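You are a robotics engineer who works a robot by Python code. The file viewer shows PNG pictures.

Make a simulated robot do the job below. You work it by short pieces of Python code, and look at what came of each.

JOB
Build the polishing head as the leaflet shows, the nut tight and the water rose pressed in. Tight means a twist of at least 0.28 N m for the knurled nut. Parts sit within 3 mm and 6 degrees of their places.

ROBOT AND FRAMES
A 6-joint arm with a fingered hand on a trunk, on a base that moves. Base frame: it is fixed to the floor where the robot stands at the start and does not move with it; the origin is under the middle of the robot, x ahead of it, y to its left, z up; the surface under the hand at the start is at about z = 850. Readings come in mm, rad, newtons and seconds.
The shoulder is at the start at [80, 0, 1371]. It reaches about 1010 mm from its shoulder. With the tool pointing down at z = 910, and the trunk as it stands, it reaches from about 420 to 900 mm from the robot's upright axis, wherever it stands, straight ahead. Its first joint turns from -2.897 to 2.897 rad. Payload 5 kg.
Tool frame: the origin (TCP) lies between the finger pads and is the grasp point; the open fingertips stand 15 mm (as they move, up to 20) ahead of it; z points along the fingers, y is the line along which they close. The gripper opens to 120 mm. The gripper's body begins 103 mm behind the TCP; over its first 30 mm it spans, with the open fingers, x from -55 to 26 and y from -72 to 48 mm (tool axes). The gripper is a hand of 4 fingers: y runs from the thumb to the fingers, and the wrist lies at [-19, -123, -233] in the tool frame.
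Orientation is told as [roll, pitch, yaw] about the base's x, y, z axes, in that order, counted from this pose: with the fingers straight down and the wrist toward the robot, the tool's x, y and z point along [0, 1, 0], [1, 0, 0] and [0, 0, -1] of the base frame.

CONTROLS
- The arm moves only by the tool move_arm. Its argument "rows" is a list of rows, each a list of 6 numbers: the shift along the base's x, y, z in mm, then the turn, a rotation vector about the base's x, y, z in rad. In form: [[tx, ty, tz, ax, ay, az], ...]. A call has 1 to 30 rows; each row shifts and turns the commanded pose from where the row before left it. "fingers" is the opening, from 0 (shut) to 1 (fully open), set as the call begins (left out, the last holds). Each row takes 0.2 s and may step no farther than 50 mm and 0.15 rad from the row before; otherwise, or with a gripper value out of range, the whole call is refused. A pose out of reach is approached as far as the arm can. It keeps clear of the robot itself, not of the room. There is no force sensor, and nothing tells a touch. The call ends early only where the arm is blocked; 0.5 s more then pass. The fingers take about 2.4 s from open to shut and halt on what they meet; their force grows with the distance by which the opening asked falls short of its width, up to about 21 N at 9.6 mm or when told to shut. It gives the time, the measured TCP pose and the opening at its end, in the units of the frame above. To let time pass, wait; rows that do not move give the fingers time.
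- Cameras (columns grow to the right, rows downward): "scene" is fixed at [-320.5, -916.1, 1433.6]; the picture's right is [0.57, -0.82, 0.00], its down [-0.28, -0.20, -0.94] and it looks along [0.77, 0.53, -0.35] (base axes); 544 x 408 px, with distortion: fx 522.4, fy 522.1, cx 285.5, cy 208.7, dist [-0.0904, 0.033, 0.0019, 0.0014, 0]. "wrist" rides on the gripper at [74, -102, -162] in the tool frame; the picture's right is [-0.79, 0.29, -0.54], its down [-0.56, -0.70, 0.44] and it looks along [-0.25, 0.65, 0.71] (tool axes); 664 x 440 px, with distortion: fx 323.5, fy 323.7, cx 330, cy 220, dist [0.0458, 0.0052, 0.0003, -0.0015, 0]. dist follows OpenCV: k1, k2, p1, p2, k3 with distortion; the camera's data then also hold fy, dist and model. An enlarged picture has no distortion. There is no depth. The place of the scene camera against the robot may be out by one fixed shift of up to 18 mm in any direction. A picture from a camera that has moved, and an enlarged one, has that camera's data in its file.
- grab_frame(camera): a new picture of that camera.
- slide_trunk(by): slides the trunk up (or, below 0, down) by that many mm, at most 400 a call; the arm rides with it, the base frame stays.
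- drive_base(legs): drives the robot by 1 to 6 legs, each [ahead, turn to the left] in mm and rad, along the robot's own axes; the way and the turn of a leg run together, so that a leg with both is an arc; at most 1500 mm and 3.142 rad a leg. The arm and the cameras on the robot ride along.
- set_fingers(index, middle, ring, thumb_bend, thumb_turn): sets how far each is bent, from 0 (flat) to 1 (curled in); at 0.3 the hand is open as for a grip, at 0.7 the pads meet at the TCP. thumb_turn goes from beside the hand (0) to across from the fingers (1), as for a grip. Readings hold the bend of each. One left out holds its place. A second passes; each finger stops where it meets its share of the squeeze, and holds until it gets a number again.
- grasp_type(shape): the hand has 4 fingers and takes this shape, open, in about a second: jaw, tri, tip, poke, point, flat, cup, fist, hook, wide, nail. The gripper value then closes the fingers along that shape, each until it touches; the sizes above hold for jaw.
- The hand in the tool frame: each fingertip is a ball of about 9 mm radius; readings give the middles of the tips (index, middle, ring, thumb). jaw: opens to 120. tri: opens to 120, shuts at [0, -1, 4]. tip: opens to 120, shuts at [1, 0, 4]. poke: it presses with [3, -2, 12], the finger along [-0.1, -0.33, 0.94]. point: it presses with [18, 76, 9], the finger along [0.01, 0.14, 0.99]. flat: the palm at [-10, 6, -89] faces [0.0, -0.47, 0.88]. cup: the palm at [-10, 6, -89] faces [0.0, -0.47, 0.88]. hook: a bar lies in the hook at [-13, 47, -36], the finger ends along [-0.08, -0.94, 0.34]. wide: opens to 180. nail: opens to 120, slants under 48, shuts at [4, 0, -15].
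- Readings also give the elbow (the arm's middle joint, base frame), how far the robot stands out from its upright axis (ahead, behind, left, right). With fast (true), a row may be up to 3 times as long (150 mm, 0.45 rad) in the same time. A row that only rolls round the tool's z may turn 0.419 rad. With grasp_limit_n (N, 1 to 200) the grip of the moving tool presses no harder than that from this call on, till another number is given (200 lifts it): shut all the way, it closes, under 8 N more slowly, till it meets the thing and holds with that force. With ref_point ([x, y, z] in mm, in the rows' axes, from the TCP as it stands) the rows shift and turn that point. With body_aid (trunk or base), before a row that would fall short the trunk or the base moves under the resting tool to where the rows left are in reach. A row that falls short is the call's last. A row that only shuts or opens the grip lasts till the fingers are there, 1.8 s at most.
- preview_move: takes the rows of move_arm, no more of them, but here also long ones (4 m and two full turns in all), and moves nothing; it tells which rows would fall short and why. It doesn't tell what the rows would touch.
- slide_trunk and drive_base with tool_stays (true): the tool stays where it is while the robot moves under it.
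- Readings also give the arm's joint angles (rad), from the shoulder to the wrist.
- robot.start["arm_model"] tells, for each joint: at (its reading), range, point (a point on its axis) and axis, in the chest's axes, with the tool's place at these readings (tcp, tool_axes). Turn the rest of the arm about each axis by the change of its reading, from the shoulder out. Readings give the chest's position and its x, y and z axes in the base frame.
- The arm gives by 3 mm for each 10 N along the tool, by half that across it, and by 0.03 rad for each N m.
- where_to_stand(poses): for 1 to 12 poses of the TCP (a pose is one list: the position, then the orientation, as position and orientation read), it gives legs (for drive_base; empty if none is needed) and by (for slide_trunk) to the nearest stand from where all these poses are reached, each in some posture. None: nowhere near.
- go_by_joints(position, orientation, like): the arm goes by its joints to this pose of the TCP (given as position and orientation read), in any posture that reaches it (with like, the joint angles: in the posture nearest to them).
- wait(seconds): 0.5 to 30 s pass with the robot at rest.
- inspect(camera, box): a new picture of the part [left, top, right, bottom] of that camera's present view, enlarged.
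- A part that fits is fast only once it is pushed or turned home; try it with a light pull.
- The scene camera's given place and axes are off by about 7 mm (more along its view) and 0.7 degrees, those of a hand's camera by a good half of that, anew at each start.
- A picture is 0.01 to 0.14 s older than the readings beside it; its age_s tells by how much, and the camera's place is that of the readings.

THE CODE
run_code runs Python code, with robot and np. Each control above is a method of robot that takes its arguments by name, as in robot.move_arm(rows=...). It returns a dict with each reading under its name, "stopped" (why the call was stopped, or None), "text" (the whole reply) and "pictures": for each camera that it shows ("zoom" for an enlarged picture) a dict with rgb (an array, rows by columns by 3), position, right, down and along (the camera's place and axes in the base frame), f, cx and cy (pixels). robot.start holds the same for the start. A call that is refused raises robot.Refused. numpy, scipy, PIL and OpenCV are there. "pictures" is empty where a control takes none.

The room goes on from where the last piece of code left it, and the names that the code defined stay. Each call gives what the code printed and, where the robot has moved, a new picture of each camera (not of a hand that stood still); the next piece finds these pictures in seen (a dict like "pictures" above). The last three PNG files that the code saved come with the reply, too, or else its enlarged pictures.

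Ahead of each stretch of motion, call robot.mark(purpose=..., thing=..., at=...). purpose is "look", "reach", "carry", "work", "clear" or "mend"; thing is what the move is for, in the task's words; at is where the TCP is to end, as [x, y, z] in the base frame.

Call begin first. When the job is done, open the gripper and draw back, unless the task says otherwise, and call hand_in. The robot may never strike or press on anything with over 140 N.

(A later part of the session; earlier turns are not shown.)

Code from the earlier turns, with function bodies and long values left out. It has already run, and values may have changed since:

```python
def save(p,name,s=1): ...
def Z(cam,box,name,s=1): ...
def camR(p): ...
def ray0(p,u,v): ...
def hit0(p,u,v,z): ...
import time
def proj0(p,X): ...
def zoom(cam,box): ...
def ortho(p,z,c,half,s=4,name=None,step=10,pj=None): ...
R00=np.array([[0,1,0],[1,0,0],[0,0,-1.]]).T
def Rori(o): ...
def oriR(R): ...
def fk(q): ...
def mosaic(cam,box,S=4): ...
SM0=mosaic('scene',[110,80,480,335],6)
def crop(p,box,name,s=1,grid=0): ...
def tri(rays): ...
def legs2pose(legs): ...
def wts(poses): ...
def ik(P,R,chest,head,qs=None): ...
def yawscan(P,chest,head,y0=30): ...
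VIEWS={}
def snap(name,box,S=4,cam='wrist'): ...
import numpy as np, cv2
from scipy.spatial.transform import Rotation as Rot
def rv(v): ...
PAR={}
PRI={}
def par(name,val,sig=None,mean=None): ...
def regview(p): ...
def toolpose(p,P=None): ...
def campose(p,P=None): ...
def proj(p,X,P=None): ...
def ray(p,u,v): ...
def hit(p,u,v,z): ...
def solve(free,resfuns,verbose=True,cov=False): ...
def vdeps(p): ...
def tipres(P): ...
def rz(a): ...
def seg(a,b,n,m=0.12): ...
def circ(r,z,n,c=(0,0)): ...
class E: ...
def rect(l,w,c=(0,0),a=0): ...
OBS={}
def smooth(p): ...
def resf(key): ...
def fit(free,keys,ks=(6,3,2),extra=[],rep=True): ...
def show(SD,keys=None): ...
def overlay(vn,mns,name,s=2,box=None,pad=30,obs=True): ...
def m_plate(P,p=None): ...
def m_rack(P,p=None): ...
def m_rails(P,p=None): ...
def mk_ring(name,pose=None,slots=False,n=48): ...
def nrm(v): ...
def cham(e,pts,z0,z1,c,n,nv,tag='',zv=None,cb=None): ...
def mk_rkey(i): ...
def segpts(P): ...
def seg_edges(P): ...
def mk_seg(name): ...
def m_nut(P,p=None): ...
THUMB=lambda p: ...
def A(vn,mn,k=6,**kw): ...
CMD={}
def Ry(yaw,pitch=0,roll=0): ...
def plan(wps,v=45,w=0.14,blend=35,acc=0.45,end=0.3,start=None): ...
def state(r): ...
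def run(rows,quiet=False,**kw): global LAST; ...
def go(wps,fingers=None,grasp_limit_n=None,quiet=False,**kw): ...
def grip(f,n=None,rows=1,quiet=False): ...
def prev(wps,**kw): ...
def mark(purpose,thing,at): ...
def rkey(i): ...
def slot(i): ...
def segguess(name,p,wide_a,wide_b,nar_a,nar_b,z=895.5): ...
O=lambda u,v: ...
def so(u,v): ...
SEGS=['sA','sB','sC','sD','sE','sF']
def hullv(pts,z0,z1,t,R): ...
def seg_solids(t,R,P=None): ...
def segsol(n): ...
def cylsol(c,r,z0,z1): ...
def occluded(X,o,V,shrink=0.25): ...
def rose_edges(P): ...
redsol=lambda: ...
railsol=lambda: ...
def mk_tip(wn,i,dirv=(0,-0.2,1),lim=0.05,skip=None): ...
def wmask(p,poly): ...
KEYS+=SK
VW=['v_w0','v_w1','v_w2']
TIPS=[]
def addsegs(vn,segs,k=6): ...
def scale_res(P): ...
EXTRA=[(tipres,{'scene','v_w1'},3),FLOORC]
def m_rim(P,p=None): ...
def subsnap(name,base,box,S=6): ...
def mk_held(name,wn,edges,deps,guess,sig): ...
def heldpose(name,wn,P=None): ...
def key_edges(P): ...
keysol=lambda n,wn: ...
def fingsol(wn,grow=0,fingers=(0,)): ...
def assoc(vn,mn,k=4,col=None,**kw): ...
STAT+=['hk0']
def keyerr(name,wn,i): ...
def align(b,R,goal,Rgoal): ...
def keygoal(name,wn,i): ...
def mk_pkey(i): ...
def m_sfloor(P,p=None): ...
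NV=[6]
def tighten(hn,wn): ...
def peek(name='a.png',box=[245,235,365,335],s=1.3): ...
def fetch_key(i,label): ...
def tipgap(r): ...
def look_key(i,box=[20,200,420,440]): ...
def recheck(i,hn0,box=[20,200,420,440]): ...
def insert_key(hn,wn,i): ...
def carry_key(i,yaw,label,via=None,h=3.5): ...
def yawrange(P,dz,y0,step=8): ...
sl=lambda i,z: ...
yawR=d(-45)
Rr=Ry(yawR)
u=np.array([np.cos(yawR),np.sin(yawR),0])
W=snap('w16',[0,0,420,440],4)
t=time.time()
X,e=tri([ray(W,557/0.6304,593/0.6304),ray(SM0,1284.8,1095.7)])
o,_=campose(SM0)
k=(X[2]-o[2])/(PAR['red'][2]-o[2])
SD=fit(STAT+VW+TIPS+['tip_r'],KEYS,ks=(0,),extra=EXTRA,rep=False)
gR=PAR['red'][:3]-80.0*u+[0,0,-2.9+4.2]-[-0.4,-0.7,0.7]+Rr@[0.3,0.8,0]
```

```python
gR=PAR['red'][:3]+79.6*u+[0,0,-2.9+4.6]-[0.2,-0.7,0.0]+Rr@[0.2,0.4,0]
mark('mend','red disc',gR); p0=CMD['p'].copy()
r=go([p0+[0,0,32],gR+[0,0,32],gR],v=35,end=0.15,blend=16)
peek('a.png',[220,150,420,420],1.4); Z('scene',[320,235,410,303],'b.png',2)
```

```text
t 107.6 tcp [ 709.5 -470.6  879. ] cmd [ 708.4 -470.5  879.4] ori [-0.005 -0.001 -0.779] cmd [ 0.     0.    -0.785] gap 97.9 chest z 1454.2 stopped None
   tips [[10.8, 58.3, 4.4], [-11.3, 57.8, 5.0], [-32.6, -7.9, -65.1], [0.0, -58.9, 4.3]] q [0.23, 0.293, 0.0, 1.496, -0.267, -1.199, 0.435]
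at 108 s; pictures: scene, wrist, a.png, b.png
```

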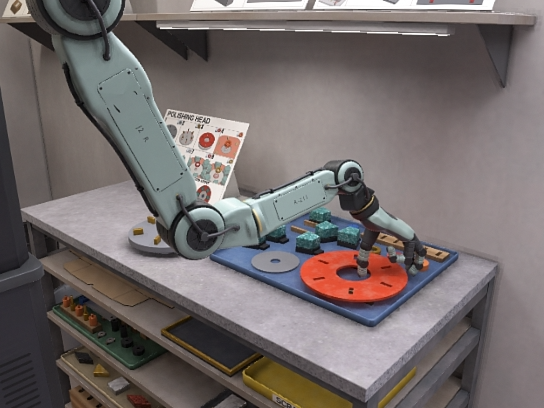

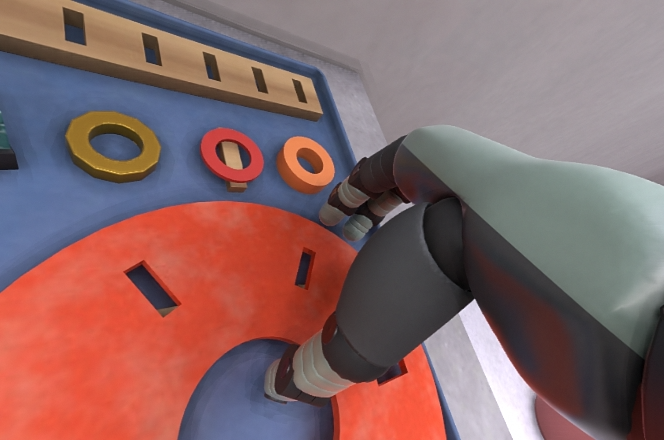

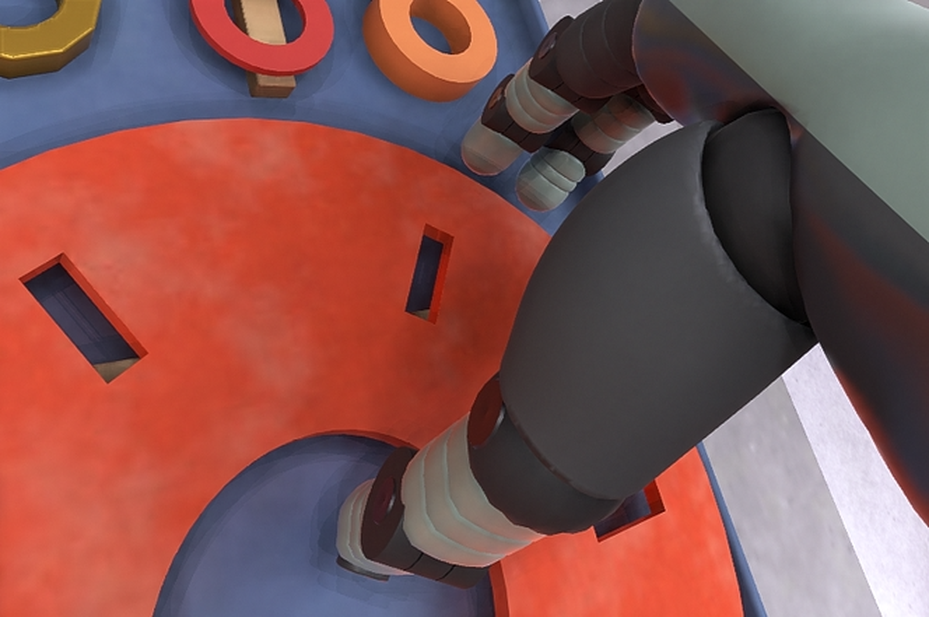

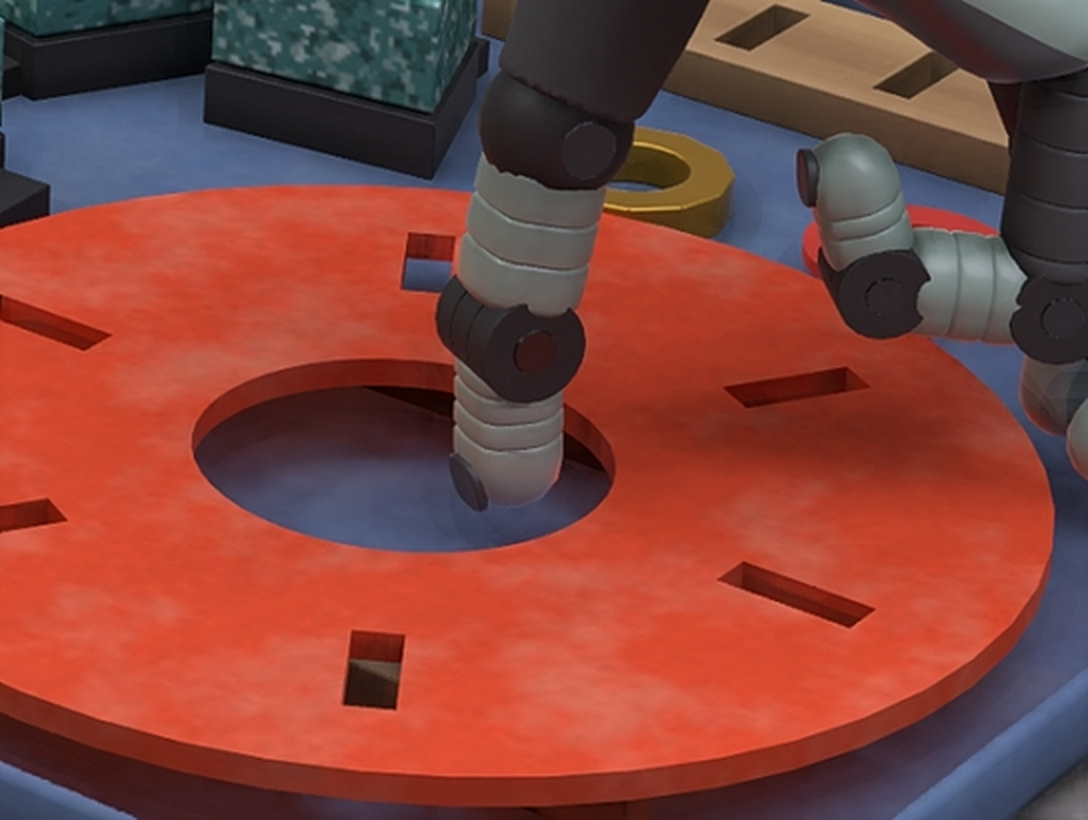

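```python
mark('reach','red disc',CMD['p']); r=grip(0,200)
mark('carry','red disc',CMD['p']+[0,0,15])
r=go([CMD['p']+[0,0,15]],v=6,acc=0.4,end=0.5)
W=snap('w17',[0,170,460,440],3); regview(W); S=snap('s17',[290,225,420,315],5,'scene'); regview(S)
def ring_edges(name,slots=False,n=48):
    def f(P):
        ro,ri,h=P[name+'_d'][:3]; e=E().cyl(ro,-h,0,n,'o').cyl(ri,-h,0,n//2,'i',bottom=False)
        if slots:
            rs,sl,sw=P[name+'_d'][3:]
            for i in range(6): e.poly(rect(sl,sw,(rs,0),i*np.pi/3),0,[8,3,8,3],'slot%d'%i,0.2)
        return e
    return f
mk_held('hr17','w17',ring_edges('red',True,72),['red_d'],[-80.3,0,-1.7,PAR['red'][3]-yawR-np.pi/3,0,0],[3,3,6,.03,.1,.1])
overlay('w17',['hr17'],'a.png',1,box=[0,0,W['rgb'].shape[1],W['rgb'].shape[0]]); overlay('s17',['hr17'],'b.png',2,box=[0,0,S['rgb'].shape[1],S['rgb'].shape[0]])
```

```text
t 108.9 tcp [ 709.3 -470.6  879.1] cmd [ 708.4 -470.5  879.4] ori [-0.004 -0.001 -0.779] cmd [ 0.     0.    -0.785] gap 76.9 chest z 1454.2 stopped None
   tips [[11.2, 45.6, 5.3], [-13.1, 47.2, 5.3], [-33.3, -7.9, -68.3], [-0.2, -49.2, 3.9]] q [0.23, 0.293, 0.0, 1.496, -0.267, -1.197, 0.435]
t 110.2 tcp [ 710.  -470.6  893.8] cmd [ 708.4 -470.5  894.4] ori [-0.001 -0.003 -0.78 ] cmd [ 0.     0.    -0.785] gap 74.8 chest z 1454.2 stopped None
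   tips [[11.1, 45.0, 5.0], [-10.4, 46.5, 5.4], [-32.3, -4.9, -77.7], [1.5, -49.3, 3.2]] q [0.23, 0.297, 0.0, 1.534, -0.262, -1.234, 0.424]
w17 (806, 1360, 3) cam in tool [  73.9263 -100.9415 -161.3776] [-0.7895  0.2884 -0.5418 -0.5597 -0.7006  0.4426 -0.2519  0.6526  0.7146]
at 110 s; pictures: scene, wrist, a.png, b.png
```

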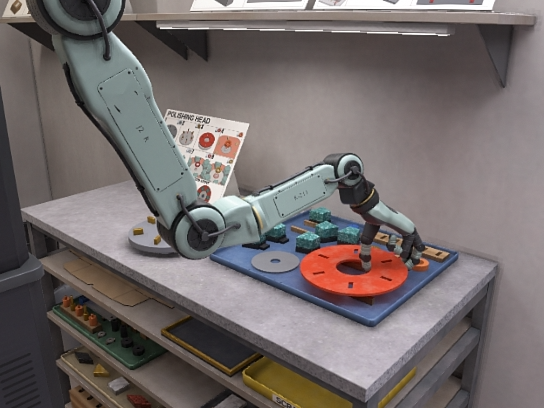

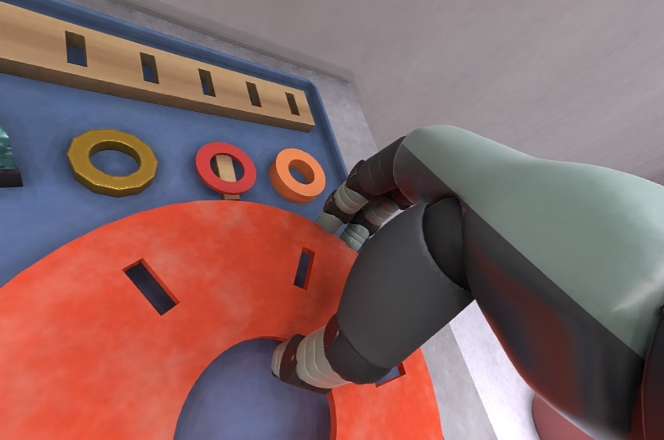

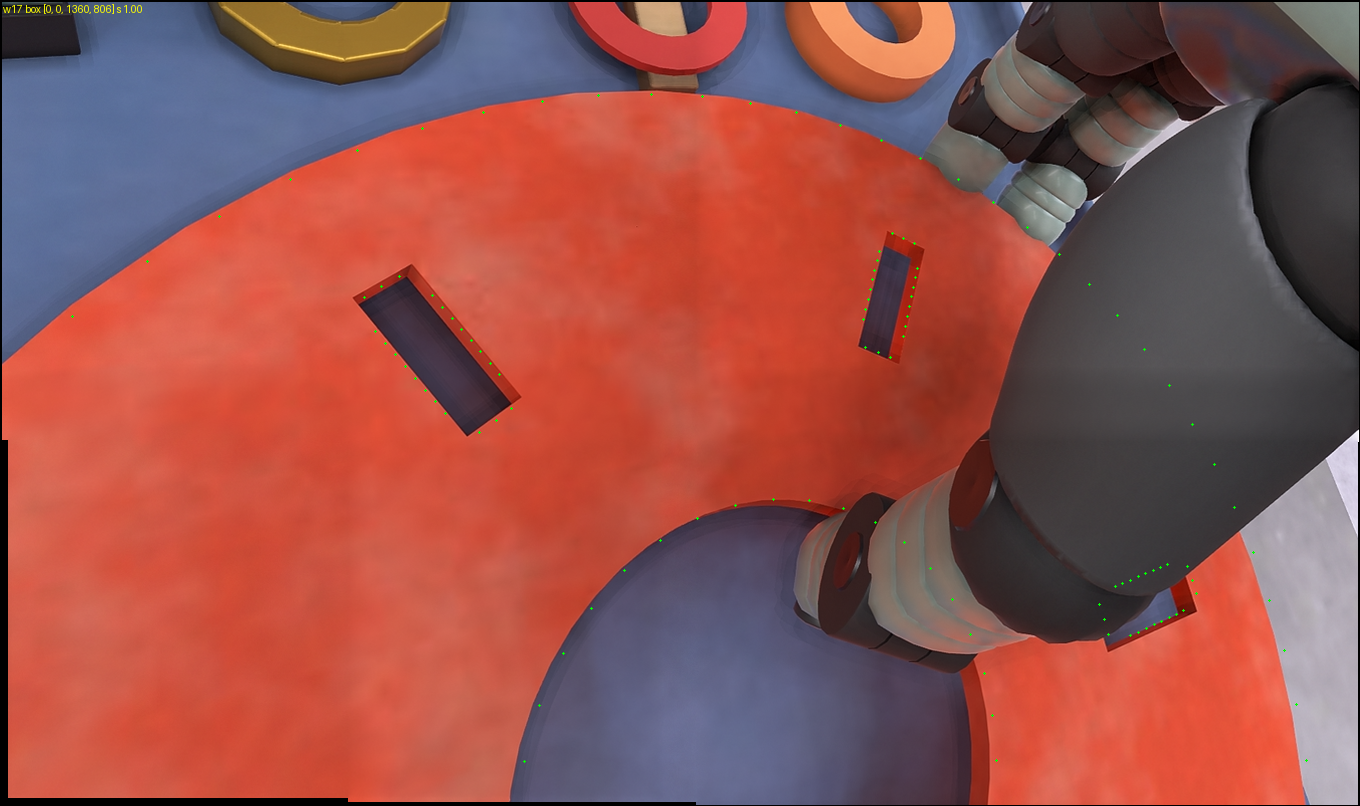

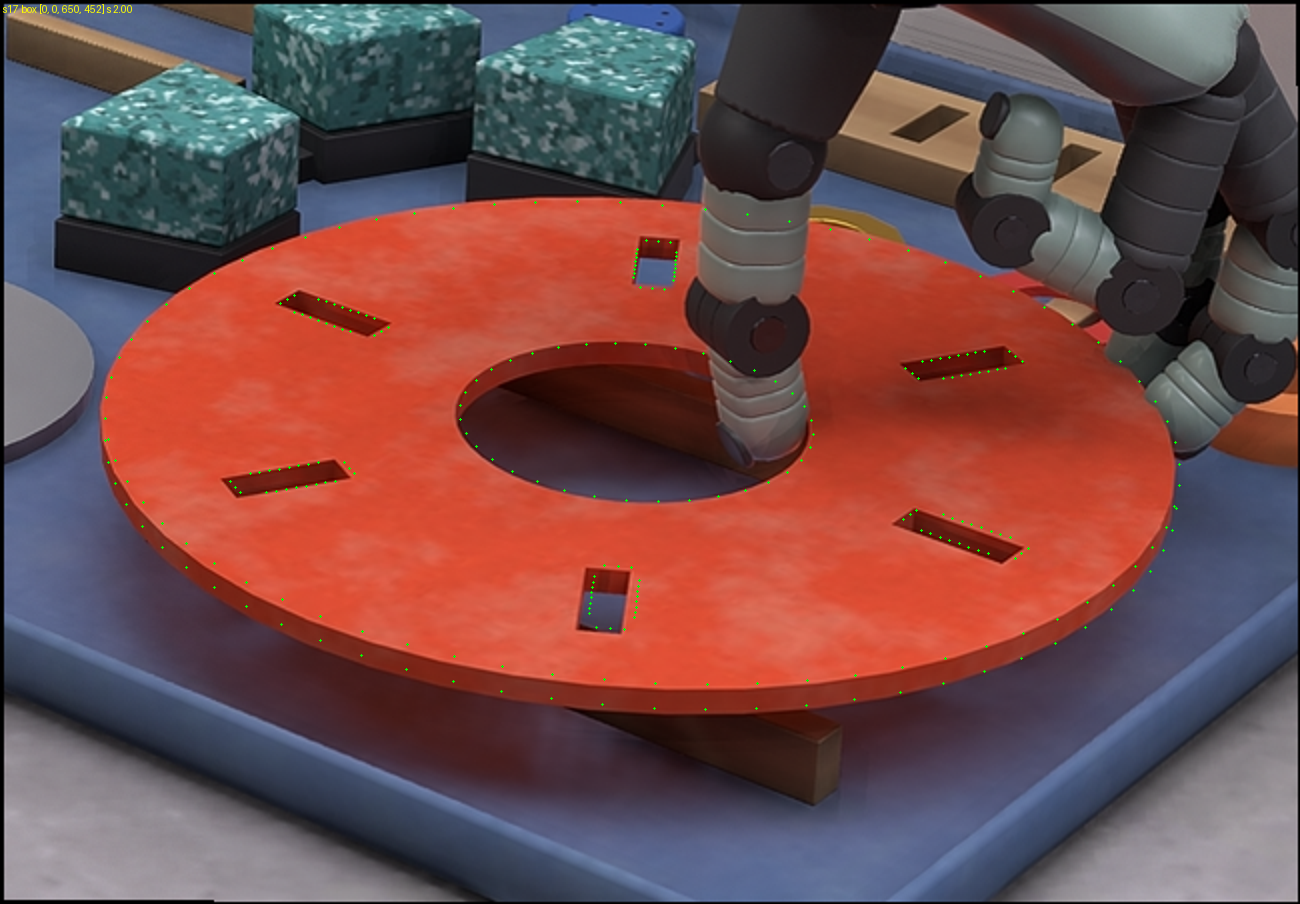

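```python
TRIM=[(262,370),(270,340),(300,328),(325,310),(340,262),(345,245),(325,232),(310,222),(335,180),(400,120),(664,120),(664,440),(600,440),(500,370),(470,300),(400,365),(385,385),(335,398),(300,395)]
W['masks']=[wmask(W,TRIM)]
S['masks']=[[(335,0),(650,0),(650,235),(570,235),(545,180),(470,130),(425,100),(410,240),(350,240),(335,150)]]
assoc('w17','hr17',k=8,tags=['otop','itop','slot']); assoc('s17','hr17',k=6,tags=['otop','itop','slot'],sig=0.4)
SD=fit(['hr17','v_w17'],[('w17','hr17'),('s17','hr17')],ks=(0,6,4,2)); show(SD)
def pose_for(h,goal,Rgoal):
    """tool pose that puts a thing held at h (see heldpose) to goal"""
    Rh=rv([h[4],h[5],0])@rz(h[3]); U=Rgoal@Rh.T
    return goal-U@h[:3],U@R00
PC0=PAR['plate'][:3].copy(); pa=PAR['plate'][3]
g,Rg=pose_for(PAR['hr17'],PC0+[0,0,16+5+5.8],rz(pa)); g=g-[0.3,0.4,0]; print(g,oriR(Rg))
p0=CMD['p'].copy()
wps=[p0+[0,0,55],(g+[0,0,48],Rg),g]
print(prev(wps).split('\n')[0])
mark('carry','red disc',g)
r=go(wps,v=32,w=0.08,acc=0.25,end=0.1,blend=22)
W=snap('w18',[0,170,460,440],3); regview(W); S=snap('s18',[120,185,220,260],5.4,'scene'); regview(S); W['masks']=[wmask(W,TRIM)]
h=PAR['hr17'].copy(); mk_held('hr18','w18',ring_edges('red',True,72),['red_d'],h,[1,1,1,.02,.02,.02])
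PK=['pk%d'%i for i in range(6)]
overlay('w18',['hr18']+PK,'a.png',1,box=[0,0,W['rgb'].shape[1],W['rgb'].shape[0]]); overlay('s18',['hr18','plate']+PK,'b.png',2.4,box=[0,0,S['rgb'].shape[1],S['rgb'].shape[0]])
```

```text
('w17', 'hr17') 83 med 0.18; ('s17', 'hr17') 204 med 0.07; 
  hr17 [-80.9614   0.9204  -2.1189   0.1612   0.0092  -0.0094] +- [0.025 0.02  0.053 0.    0.    0.   ]
  v_w17 [-0.2396  0.1114  0.2213 -0.0003  0.0002  0.0001] +- [0.272 0.148 0.16  0.    0.    0.   ]
[653.8583 124.2395 907.671 ] [-0.0092  0.0094  0.2752]
every row is in reach
t 116.1 tcp [655.7 124.6 908.4] cmd [653.9 124.2 907.7] ori [-0.002  0.012  0.281] cmd [-0.009  0.009  0.275] gap 74.2 chest z 1454.2 stopped None
   tips [[11.1, 45.0, 5.0], [-10.4, 46.5, 5.4], [-32.3, -4.9, -77.7], [1.5, -49.3, 3.2]] q [-0.771, 0.302, 0.0, 1.571, -0.22, -1.276, 0.353]
w18 (806, 1360, 3) cam in tool [  74.3417 -101.9622 -161.6371] [-0.7886  0.2872 -0.5437 -0.5604 -0.6996  0.4432 -0.2531  0.6542  0.7127]
at 116 s; pictures: scene, wrist, a.png, b.png
```

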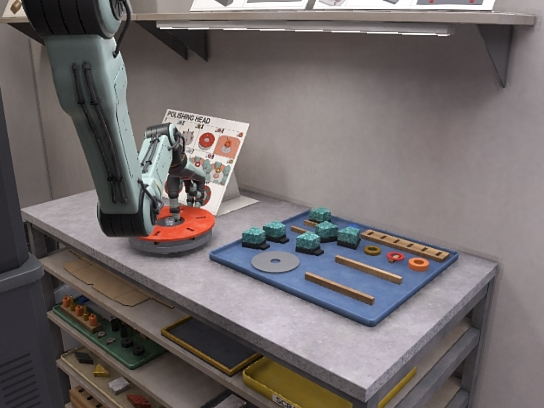

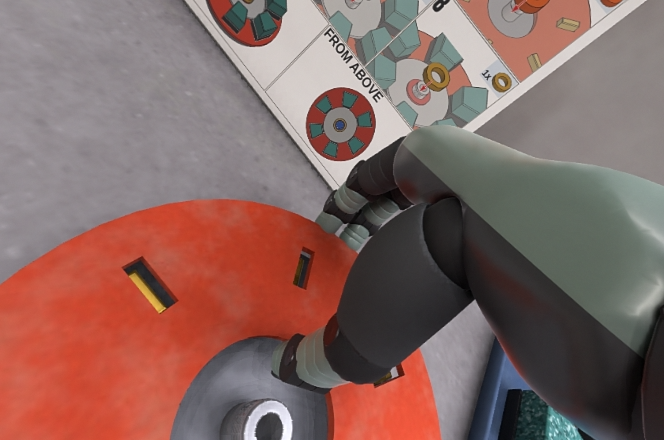

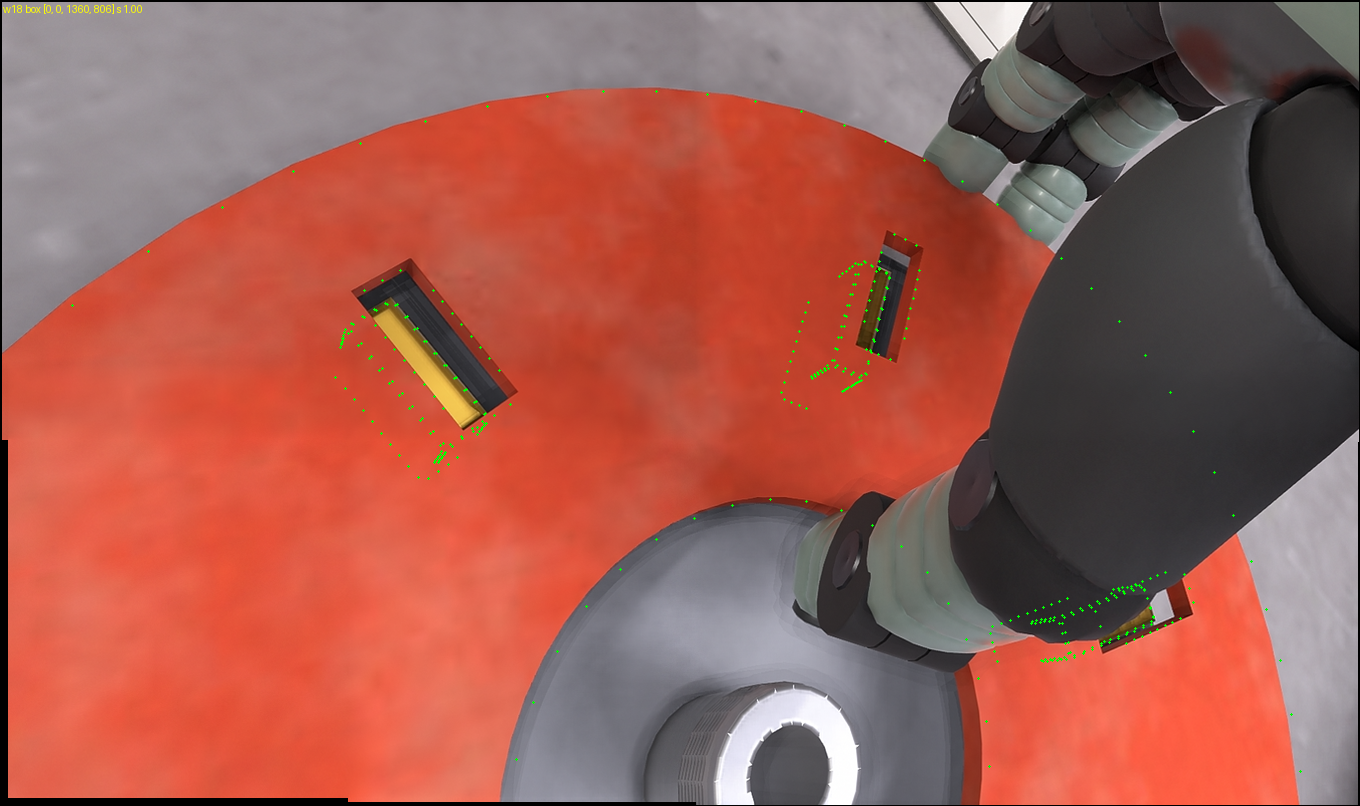

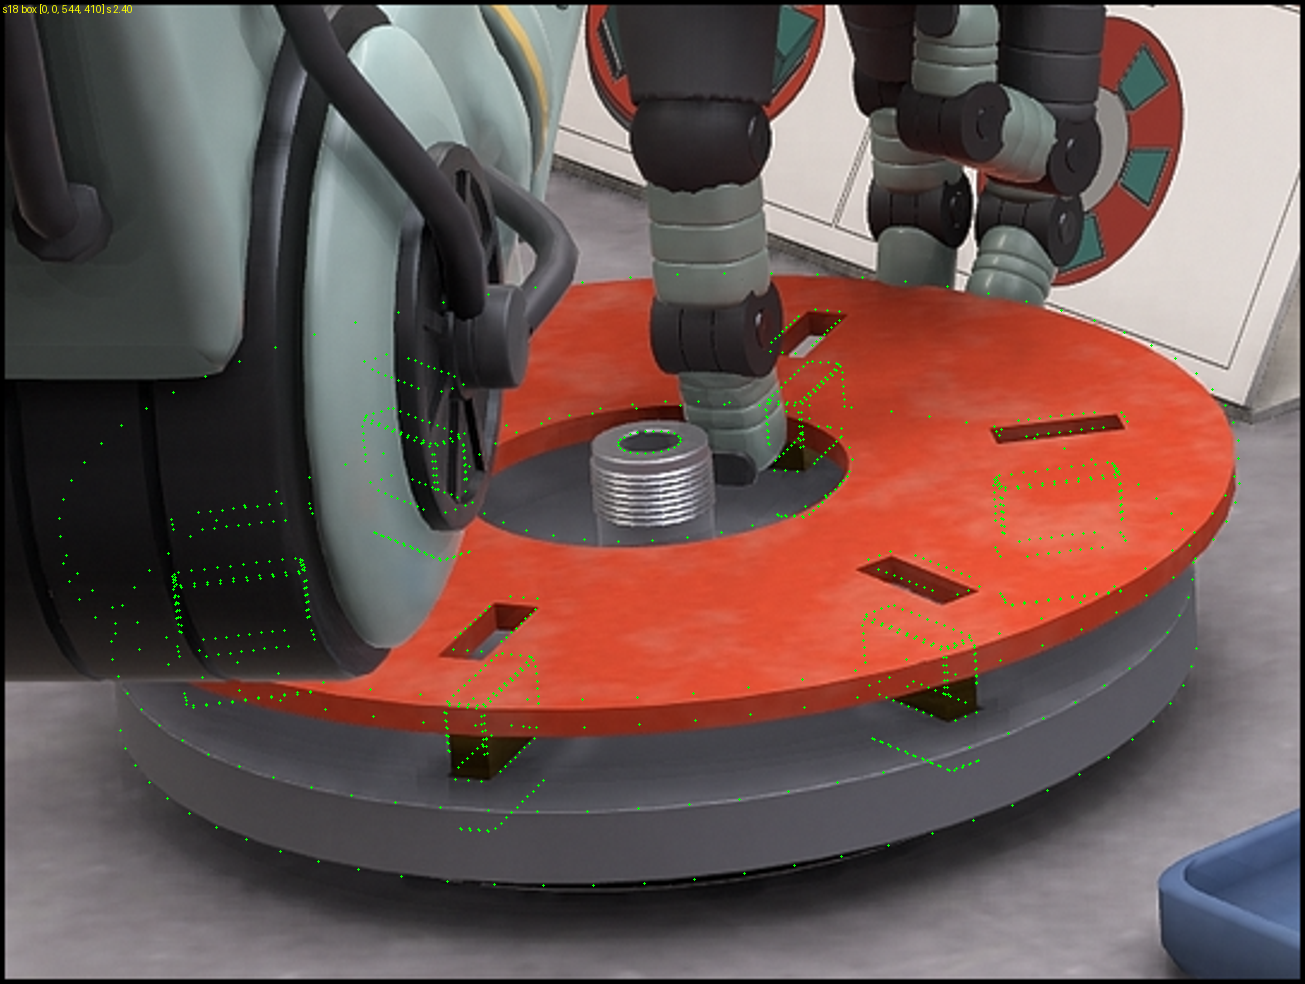

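```python
FA=zoom('wrist',[283,85,398,162]); save(FA,'c.png',1.6)
S['masks']=[[(0,0),(245,0),(245,125),(222,165),(207,215),(170,290),(0,290)],[(262,0),(470,0),(445,132),(360,125),(328,125),(330,205),(280,205),(265,150)]]
assoc('w18','hr18',k=8,tags=['otop','itop','slot']); assoc('s18','hr18',k=5,tags=['otop','itop','slot'],sig=0.4,solids=lambda:[cylsol(PC0,13,880,914)])
assoc('w18','plate',k=8,tags=['bore'],sig=1.0)
SD=fit(['hr18','v_w18'],[('w18','hr18'),('s18','hr18'),('w18','plate')],ks=(0,6,4,2)); show(SD)
def rederr(hn,wn):
    t,R=heldpose(hn,wn); e=Rot.from_matrix(rz(pa).T@R).as_euler('xyz')
    print('disc centre',t-PC0-[0,0,21.8],'angles',np.degrees(e),'actual-cmd',toolpose(VIEWS[wn])[0]-CMD['p'],oriR(toolpose(VIEWS[wn])[1])-oriR(CMD['R']))
    for i in range(6):
        c=t+R@(rz(i*np.pi/3)@[85,0,-5.8]); print('  slot',i,(rz(pa+i*np.pi/3).T@(c-slot(i)-[0,0,16])).round(2))
    return t,R
t,R=rederr('hr18','w18')
overlay('w18',['hr18','plate'],'a.png',1,box=[0,0,W['rgb'].shape[1],W['rgb'].shape[0]]); overlay('s18',['hr18'],'b.png',2.4,box=[0,0,S['rgb'].shape[1],S['rgb'].shape[0]])
```

```text
('w18', 'hr18') 82 med 0.17; ('s18', 'hr18') 137 med 0.08; ('w18', 'plate') 14 med 0.50; 
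  hr18 [-80.965    2.1173  -2.8715   0.1511   0.0098  -0.0159] +- [0.026 0.021 0.055 0.    0.    0.   ]
  v_w18 [ 0.0149 -0.225  -0.4767 -0.0003 -0.0002  0.0002] +- [0.051 0.056 0.057 0.    0.    0.   ]
disc centre [1.5074 0.6078 4.4646] angles [ 0.3324 -0.4314 -0.2538] actual-cmd [2.0297 0.2991 0.2183] [ 0.0063 -0.      0.0058]
  slot 0 [ 1.6  -0.43  5.1 ]
  slot 1 [ 0.72 -1.84  5.21]
  slot 2 [-0.94 -1.79  4.57]
  slot 3 [-1.73 -0.32  3.82]
  slot 4 [-0.86  1.1   3.72]
  slot 5 [0.81 1.04 4.36]
at 116 s; pictures: c.png, a.png, b.png
```

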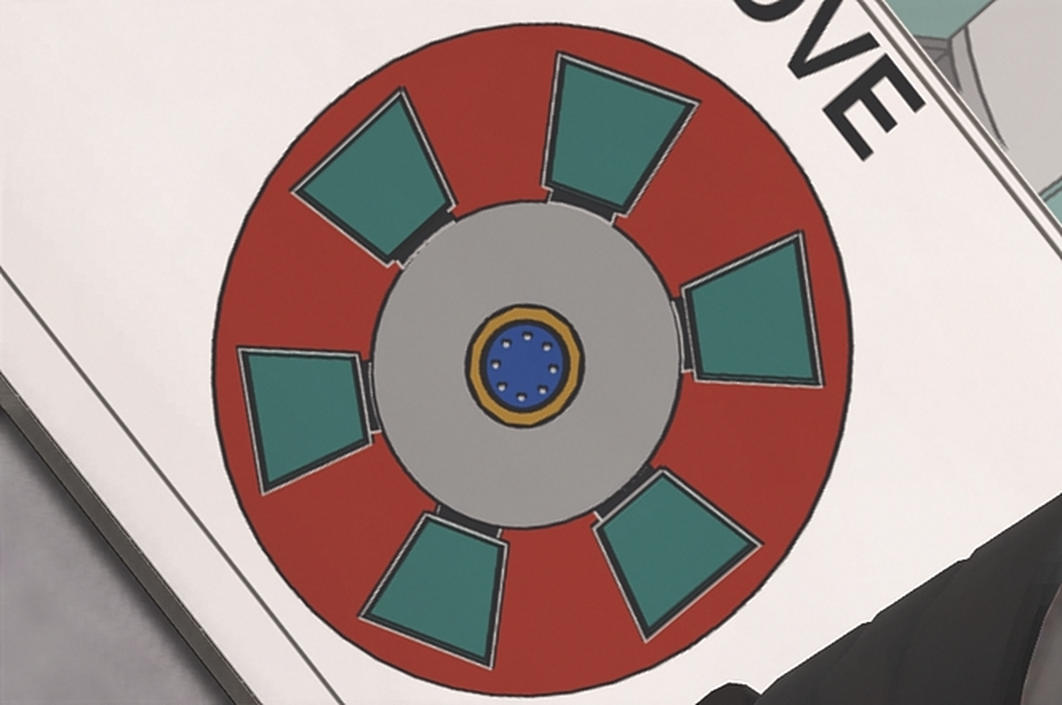

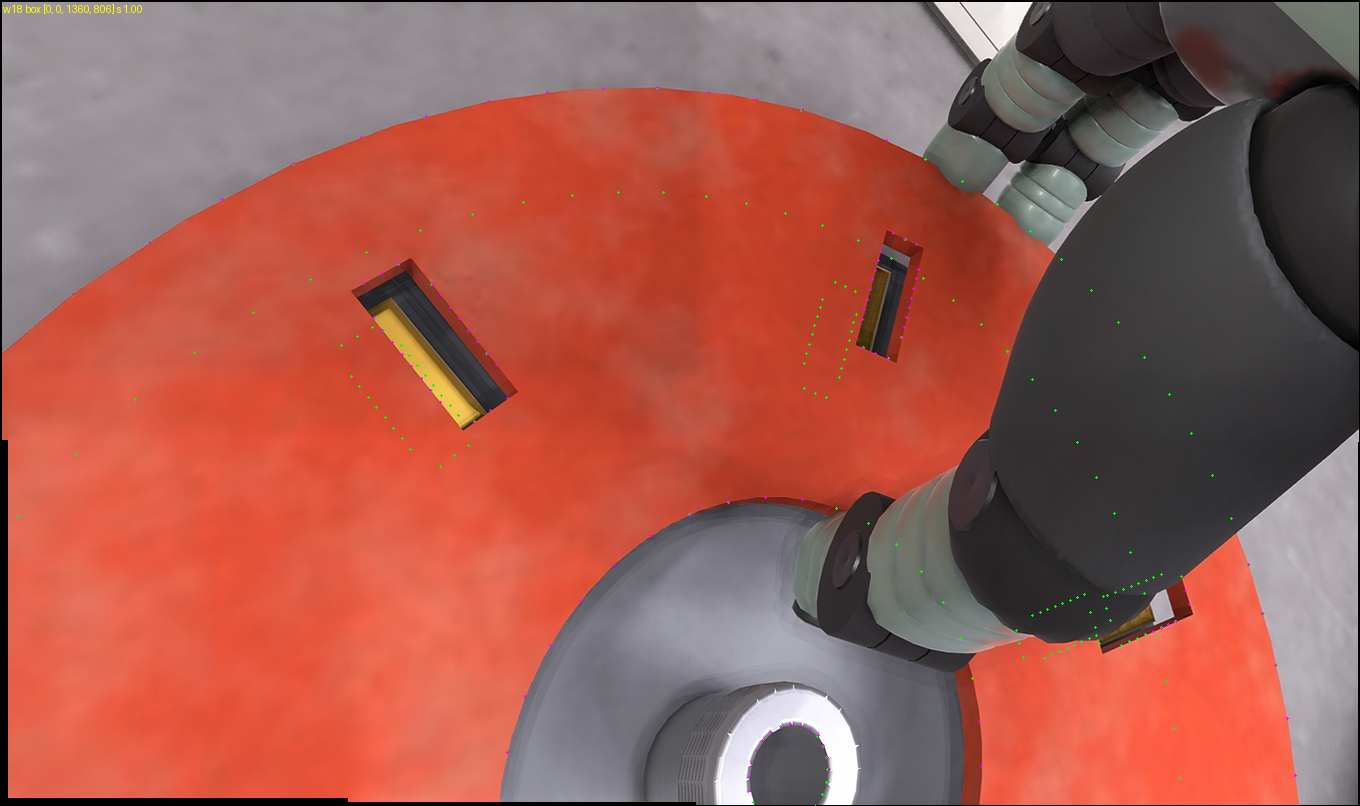

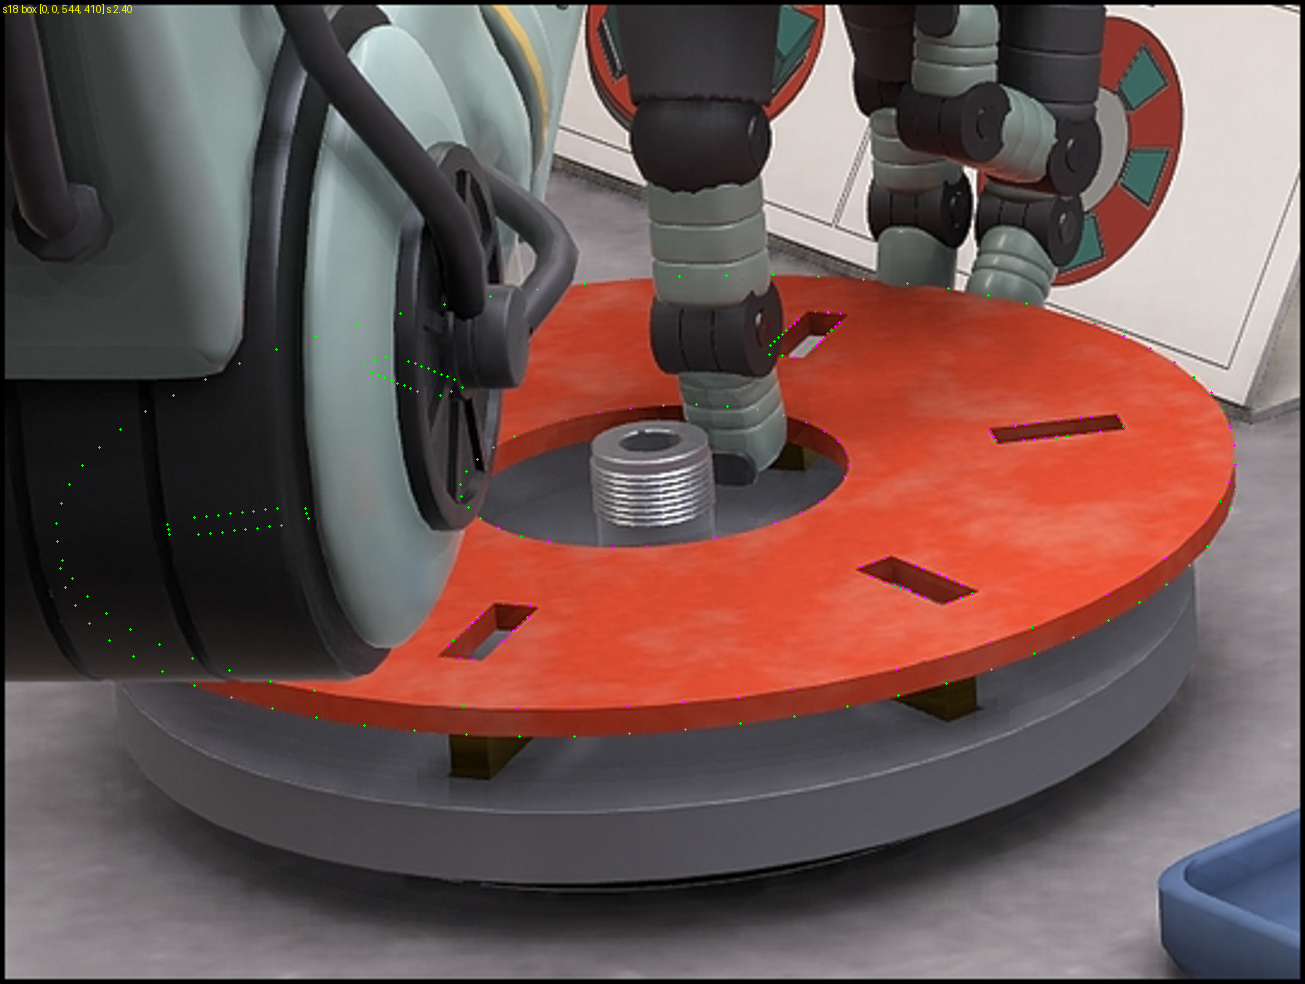

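```python
g,Rg=align(t,R,PC0+[0,0,21.8+1.6],rz(pa))
r=go([(g,Rg)],v=1.5,acc=0.7,end=0.5,w=0.01)
SMASK=S['masks']
def look_red(h0):
    NV[0]=max(NV[0],18)+1; n=NV[0]; wn,sn,hn='w%d'%n,'s%d'%n,'hr%d'%n
    W=snap(wn,[0,170,460,440],3); regview(W); S=snap(sn,[120,185,220,260],5.4,'scene'); regview(S); W['masks']=[wmask(W,TRIM)]; S['masks']=[[(x+4,y+8) if y>0 else (x,y) for x,y in m] for m in SMASK]
    mk_held(hn,wn,ring_edges('red',True,72),['red_d'],PAR[h0],[1,1,1,.02,.02,.02])
    assoc(wn,hn,k=8,tags=['otop','itop','slot']); assoc(sn,hn,k=5,tags=['otop','itop','slot'],sig=0.4,solids=lambda:[cylsol(PC0,13,880,914)])
    assoc(wn,'plate',k=8,tags=['bore'],sig=1.0)
    SD=fit([hn,'v_'+wn],[(wn,hn),(sn,hn),(wn,'plate')],ks=(0,6,4,2)); show(SD)
    overlay(wn,[hn],'a.png',0.8,box=[0,0,W['rgb'].shape[1],W['rgb'].shape[0]]); overlay(sn,[hn],'b.png',2,box=[0,0,S['rgb'].shape[1],S['rgb'].shape[0]])
    return (hn,wn)+rederr(hn,wn)
hn,wn,t,R=look_red('hr18')
```

```text
t 117.2 tcp [652.5 124.2 905. ] cmd [652.3 124.  904.3] ori [-0.011  0.017  0.282] cmd [-0.016  0.016  0.279] gap 74.2 chest z 1454.2 stopped None
   tips [[11.1, 45.0, 5.0], [-10.4, 46.5, 5.4], [-32.3, -4.9, -77.7], [1.5, -49.3, 3.2]] q [-0.777, 0.302, 0.0, 1.564, -0.229, -1.278, 0.354]
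w19 (806, 1360, 3) cam in tool [  75.5454 -100.6929 -161.0522] [-0.7888  0.2869 -0.5436 -0.5602 -0.6996  0.4435 -0.2531  0.6543  0.7126]
('w19', 'hr19') 82 med 0.17; ('s19', 'hr19') 126 med 0.08; ('w19', 'plate') 18 med 0.55; 
  hr19 [-80.9844   2.17    -2.8412   0.1507   0.0109  -0.0157] +- [0.026 0.021 0.055 0.    0.    0.   ]
  v_w19 [ 0.746  -0.9214 -0.1776 -0.0002 -0.0001  0.0001] +- [0.051 0.057 0.058 0.    0.    0.   ]
disc centre [-0.5363  0.2395  1.4561] angles [-0.0511 -0.0786 -0.2313] actual-cmd [1.5973 0.221  0.18  ] [ 0.0046 -0.0018  0.0021]
  slot 0 [-0.44  0.1   1.57]
  slot 1 [0.13 0.2  1.45]
  slot 2 [ 0.5  -0.24  1.33]
  slot 3 [ 0.31 -0.78  1.34]
  slot 4 [-0.26 -0.89  1.46]
  slot 5 [-0.63 -0.45  1.58]
at 117 s; pictures: scene, wrist, a.png, b.png
```

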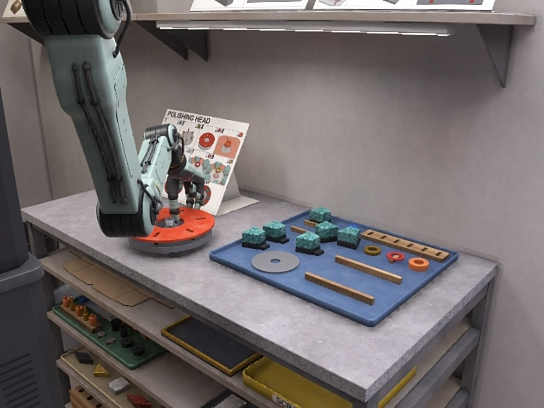

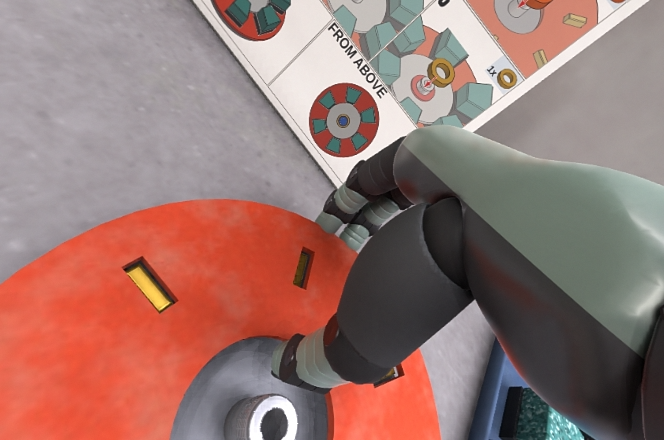

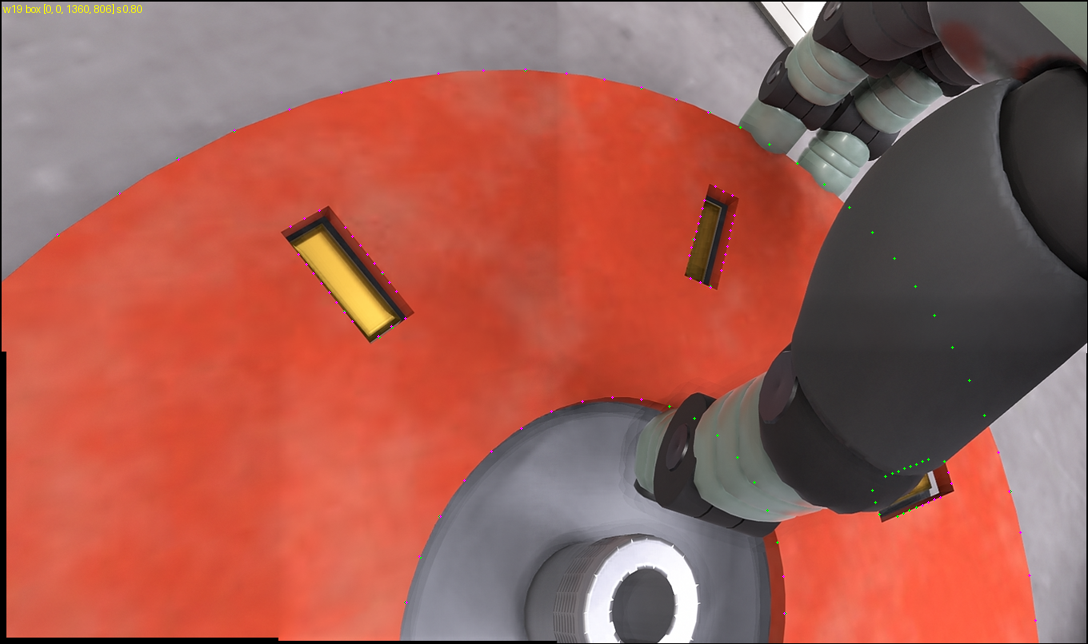

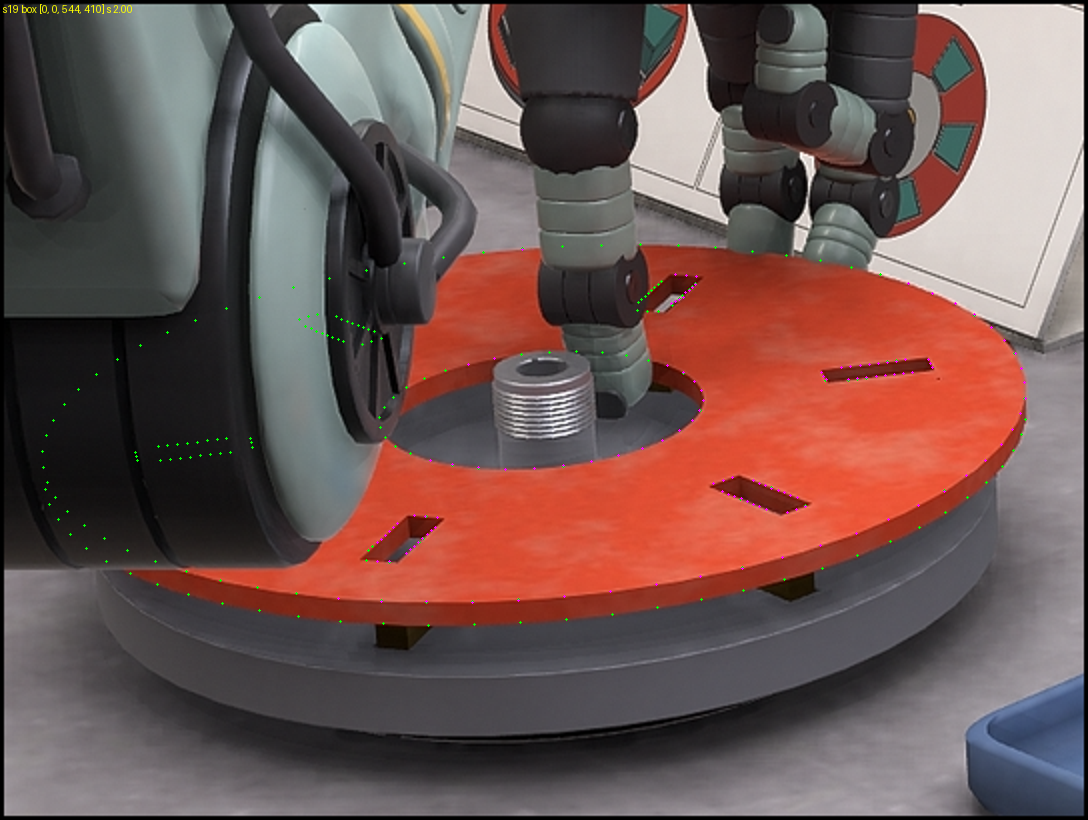

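```python
g,Rg=align(t,R,PC0+[0,0,21.8],rz(pa))
r=go([(g+[0,0,1.2],Rg),g+[0,0,-8]],v=2.5,blend=0.3,acc=0.3,end=0.5,w=0.01)
hn,wn,t,R=look_red(hn)
```

```text
t 118.7 tcp [653.4 124.8 893.7] cmd [652.7 124.1 894.7] ori [-0.015  0.018  0.29 ] cmd [-0.015  0.017  0.284] gap 74.2 chest z 1454.2 stopped None
   tips [[11.1, 45.0, 5.0], [-10.4, 46.5, 5.4], [-32.3, -4.9, -77.7], [1.5, -49.3, 3.2]] q [-0.775, 0.298, 0.0, 1.538, -0.227, -1.25, 0.351]
w20 (806, 1360, 3) cam in tool [  73.0006 -101.1621 -163.1187] [-0.7889  0.2873 -0.5433 -0.5595 -0.7014  0.4415 -0.2542  0.6523  0.7141]
('w20', 'hr20') 81 med 0.34; ('s20', 'hr20') 132 med 0.09; ('w20', 'plate') 17 med 0.51; 
  hr20 [-80.9748   2.2551  -2.9741   0.1504   0.0113  -0.0175] +- [0.028 0.021 0.055 0.    0.    0.   ]
  v_w20 [ 0.3102 -0.2249 -0.0543  0.     -0.0003  0.0001] +- [0.053 0.054 0.056 0.    0.    0.   ]
disc centre [-0.0065 -0.365  -8.6503] angles [-0.2613  0.0355  0.1464] actual-cmd [ 1.5466  0.0164 -0.4685] [-0.0004 -0.      0.0049]
  slot 0 [-0.23 -0.14 -8.7 ]
  slot 1 [-0.45  0.18 -9.01]
  slot 2 [-0.29  0.54 -8.96]
  slot 3 [ 0.1   0.57 -8.6 ]
  slot 4 [ 0.32  0.25 -8.29]
  slot 5 [ 0.16 -0.1  -8.34]
at 119 s; pictures: scene, wrist, a.png, b.png
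```

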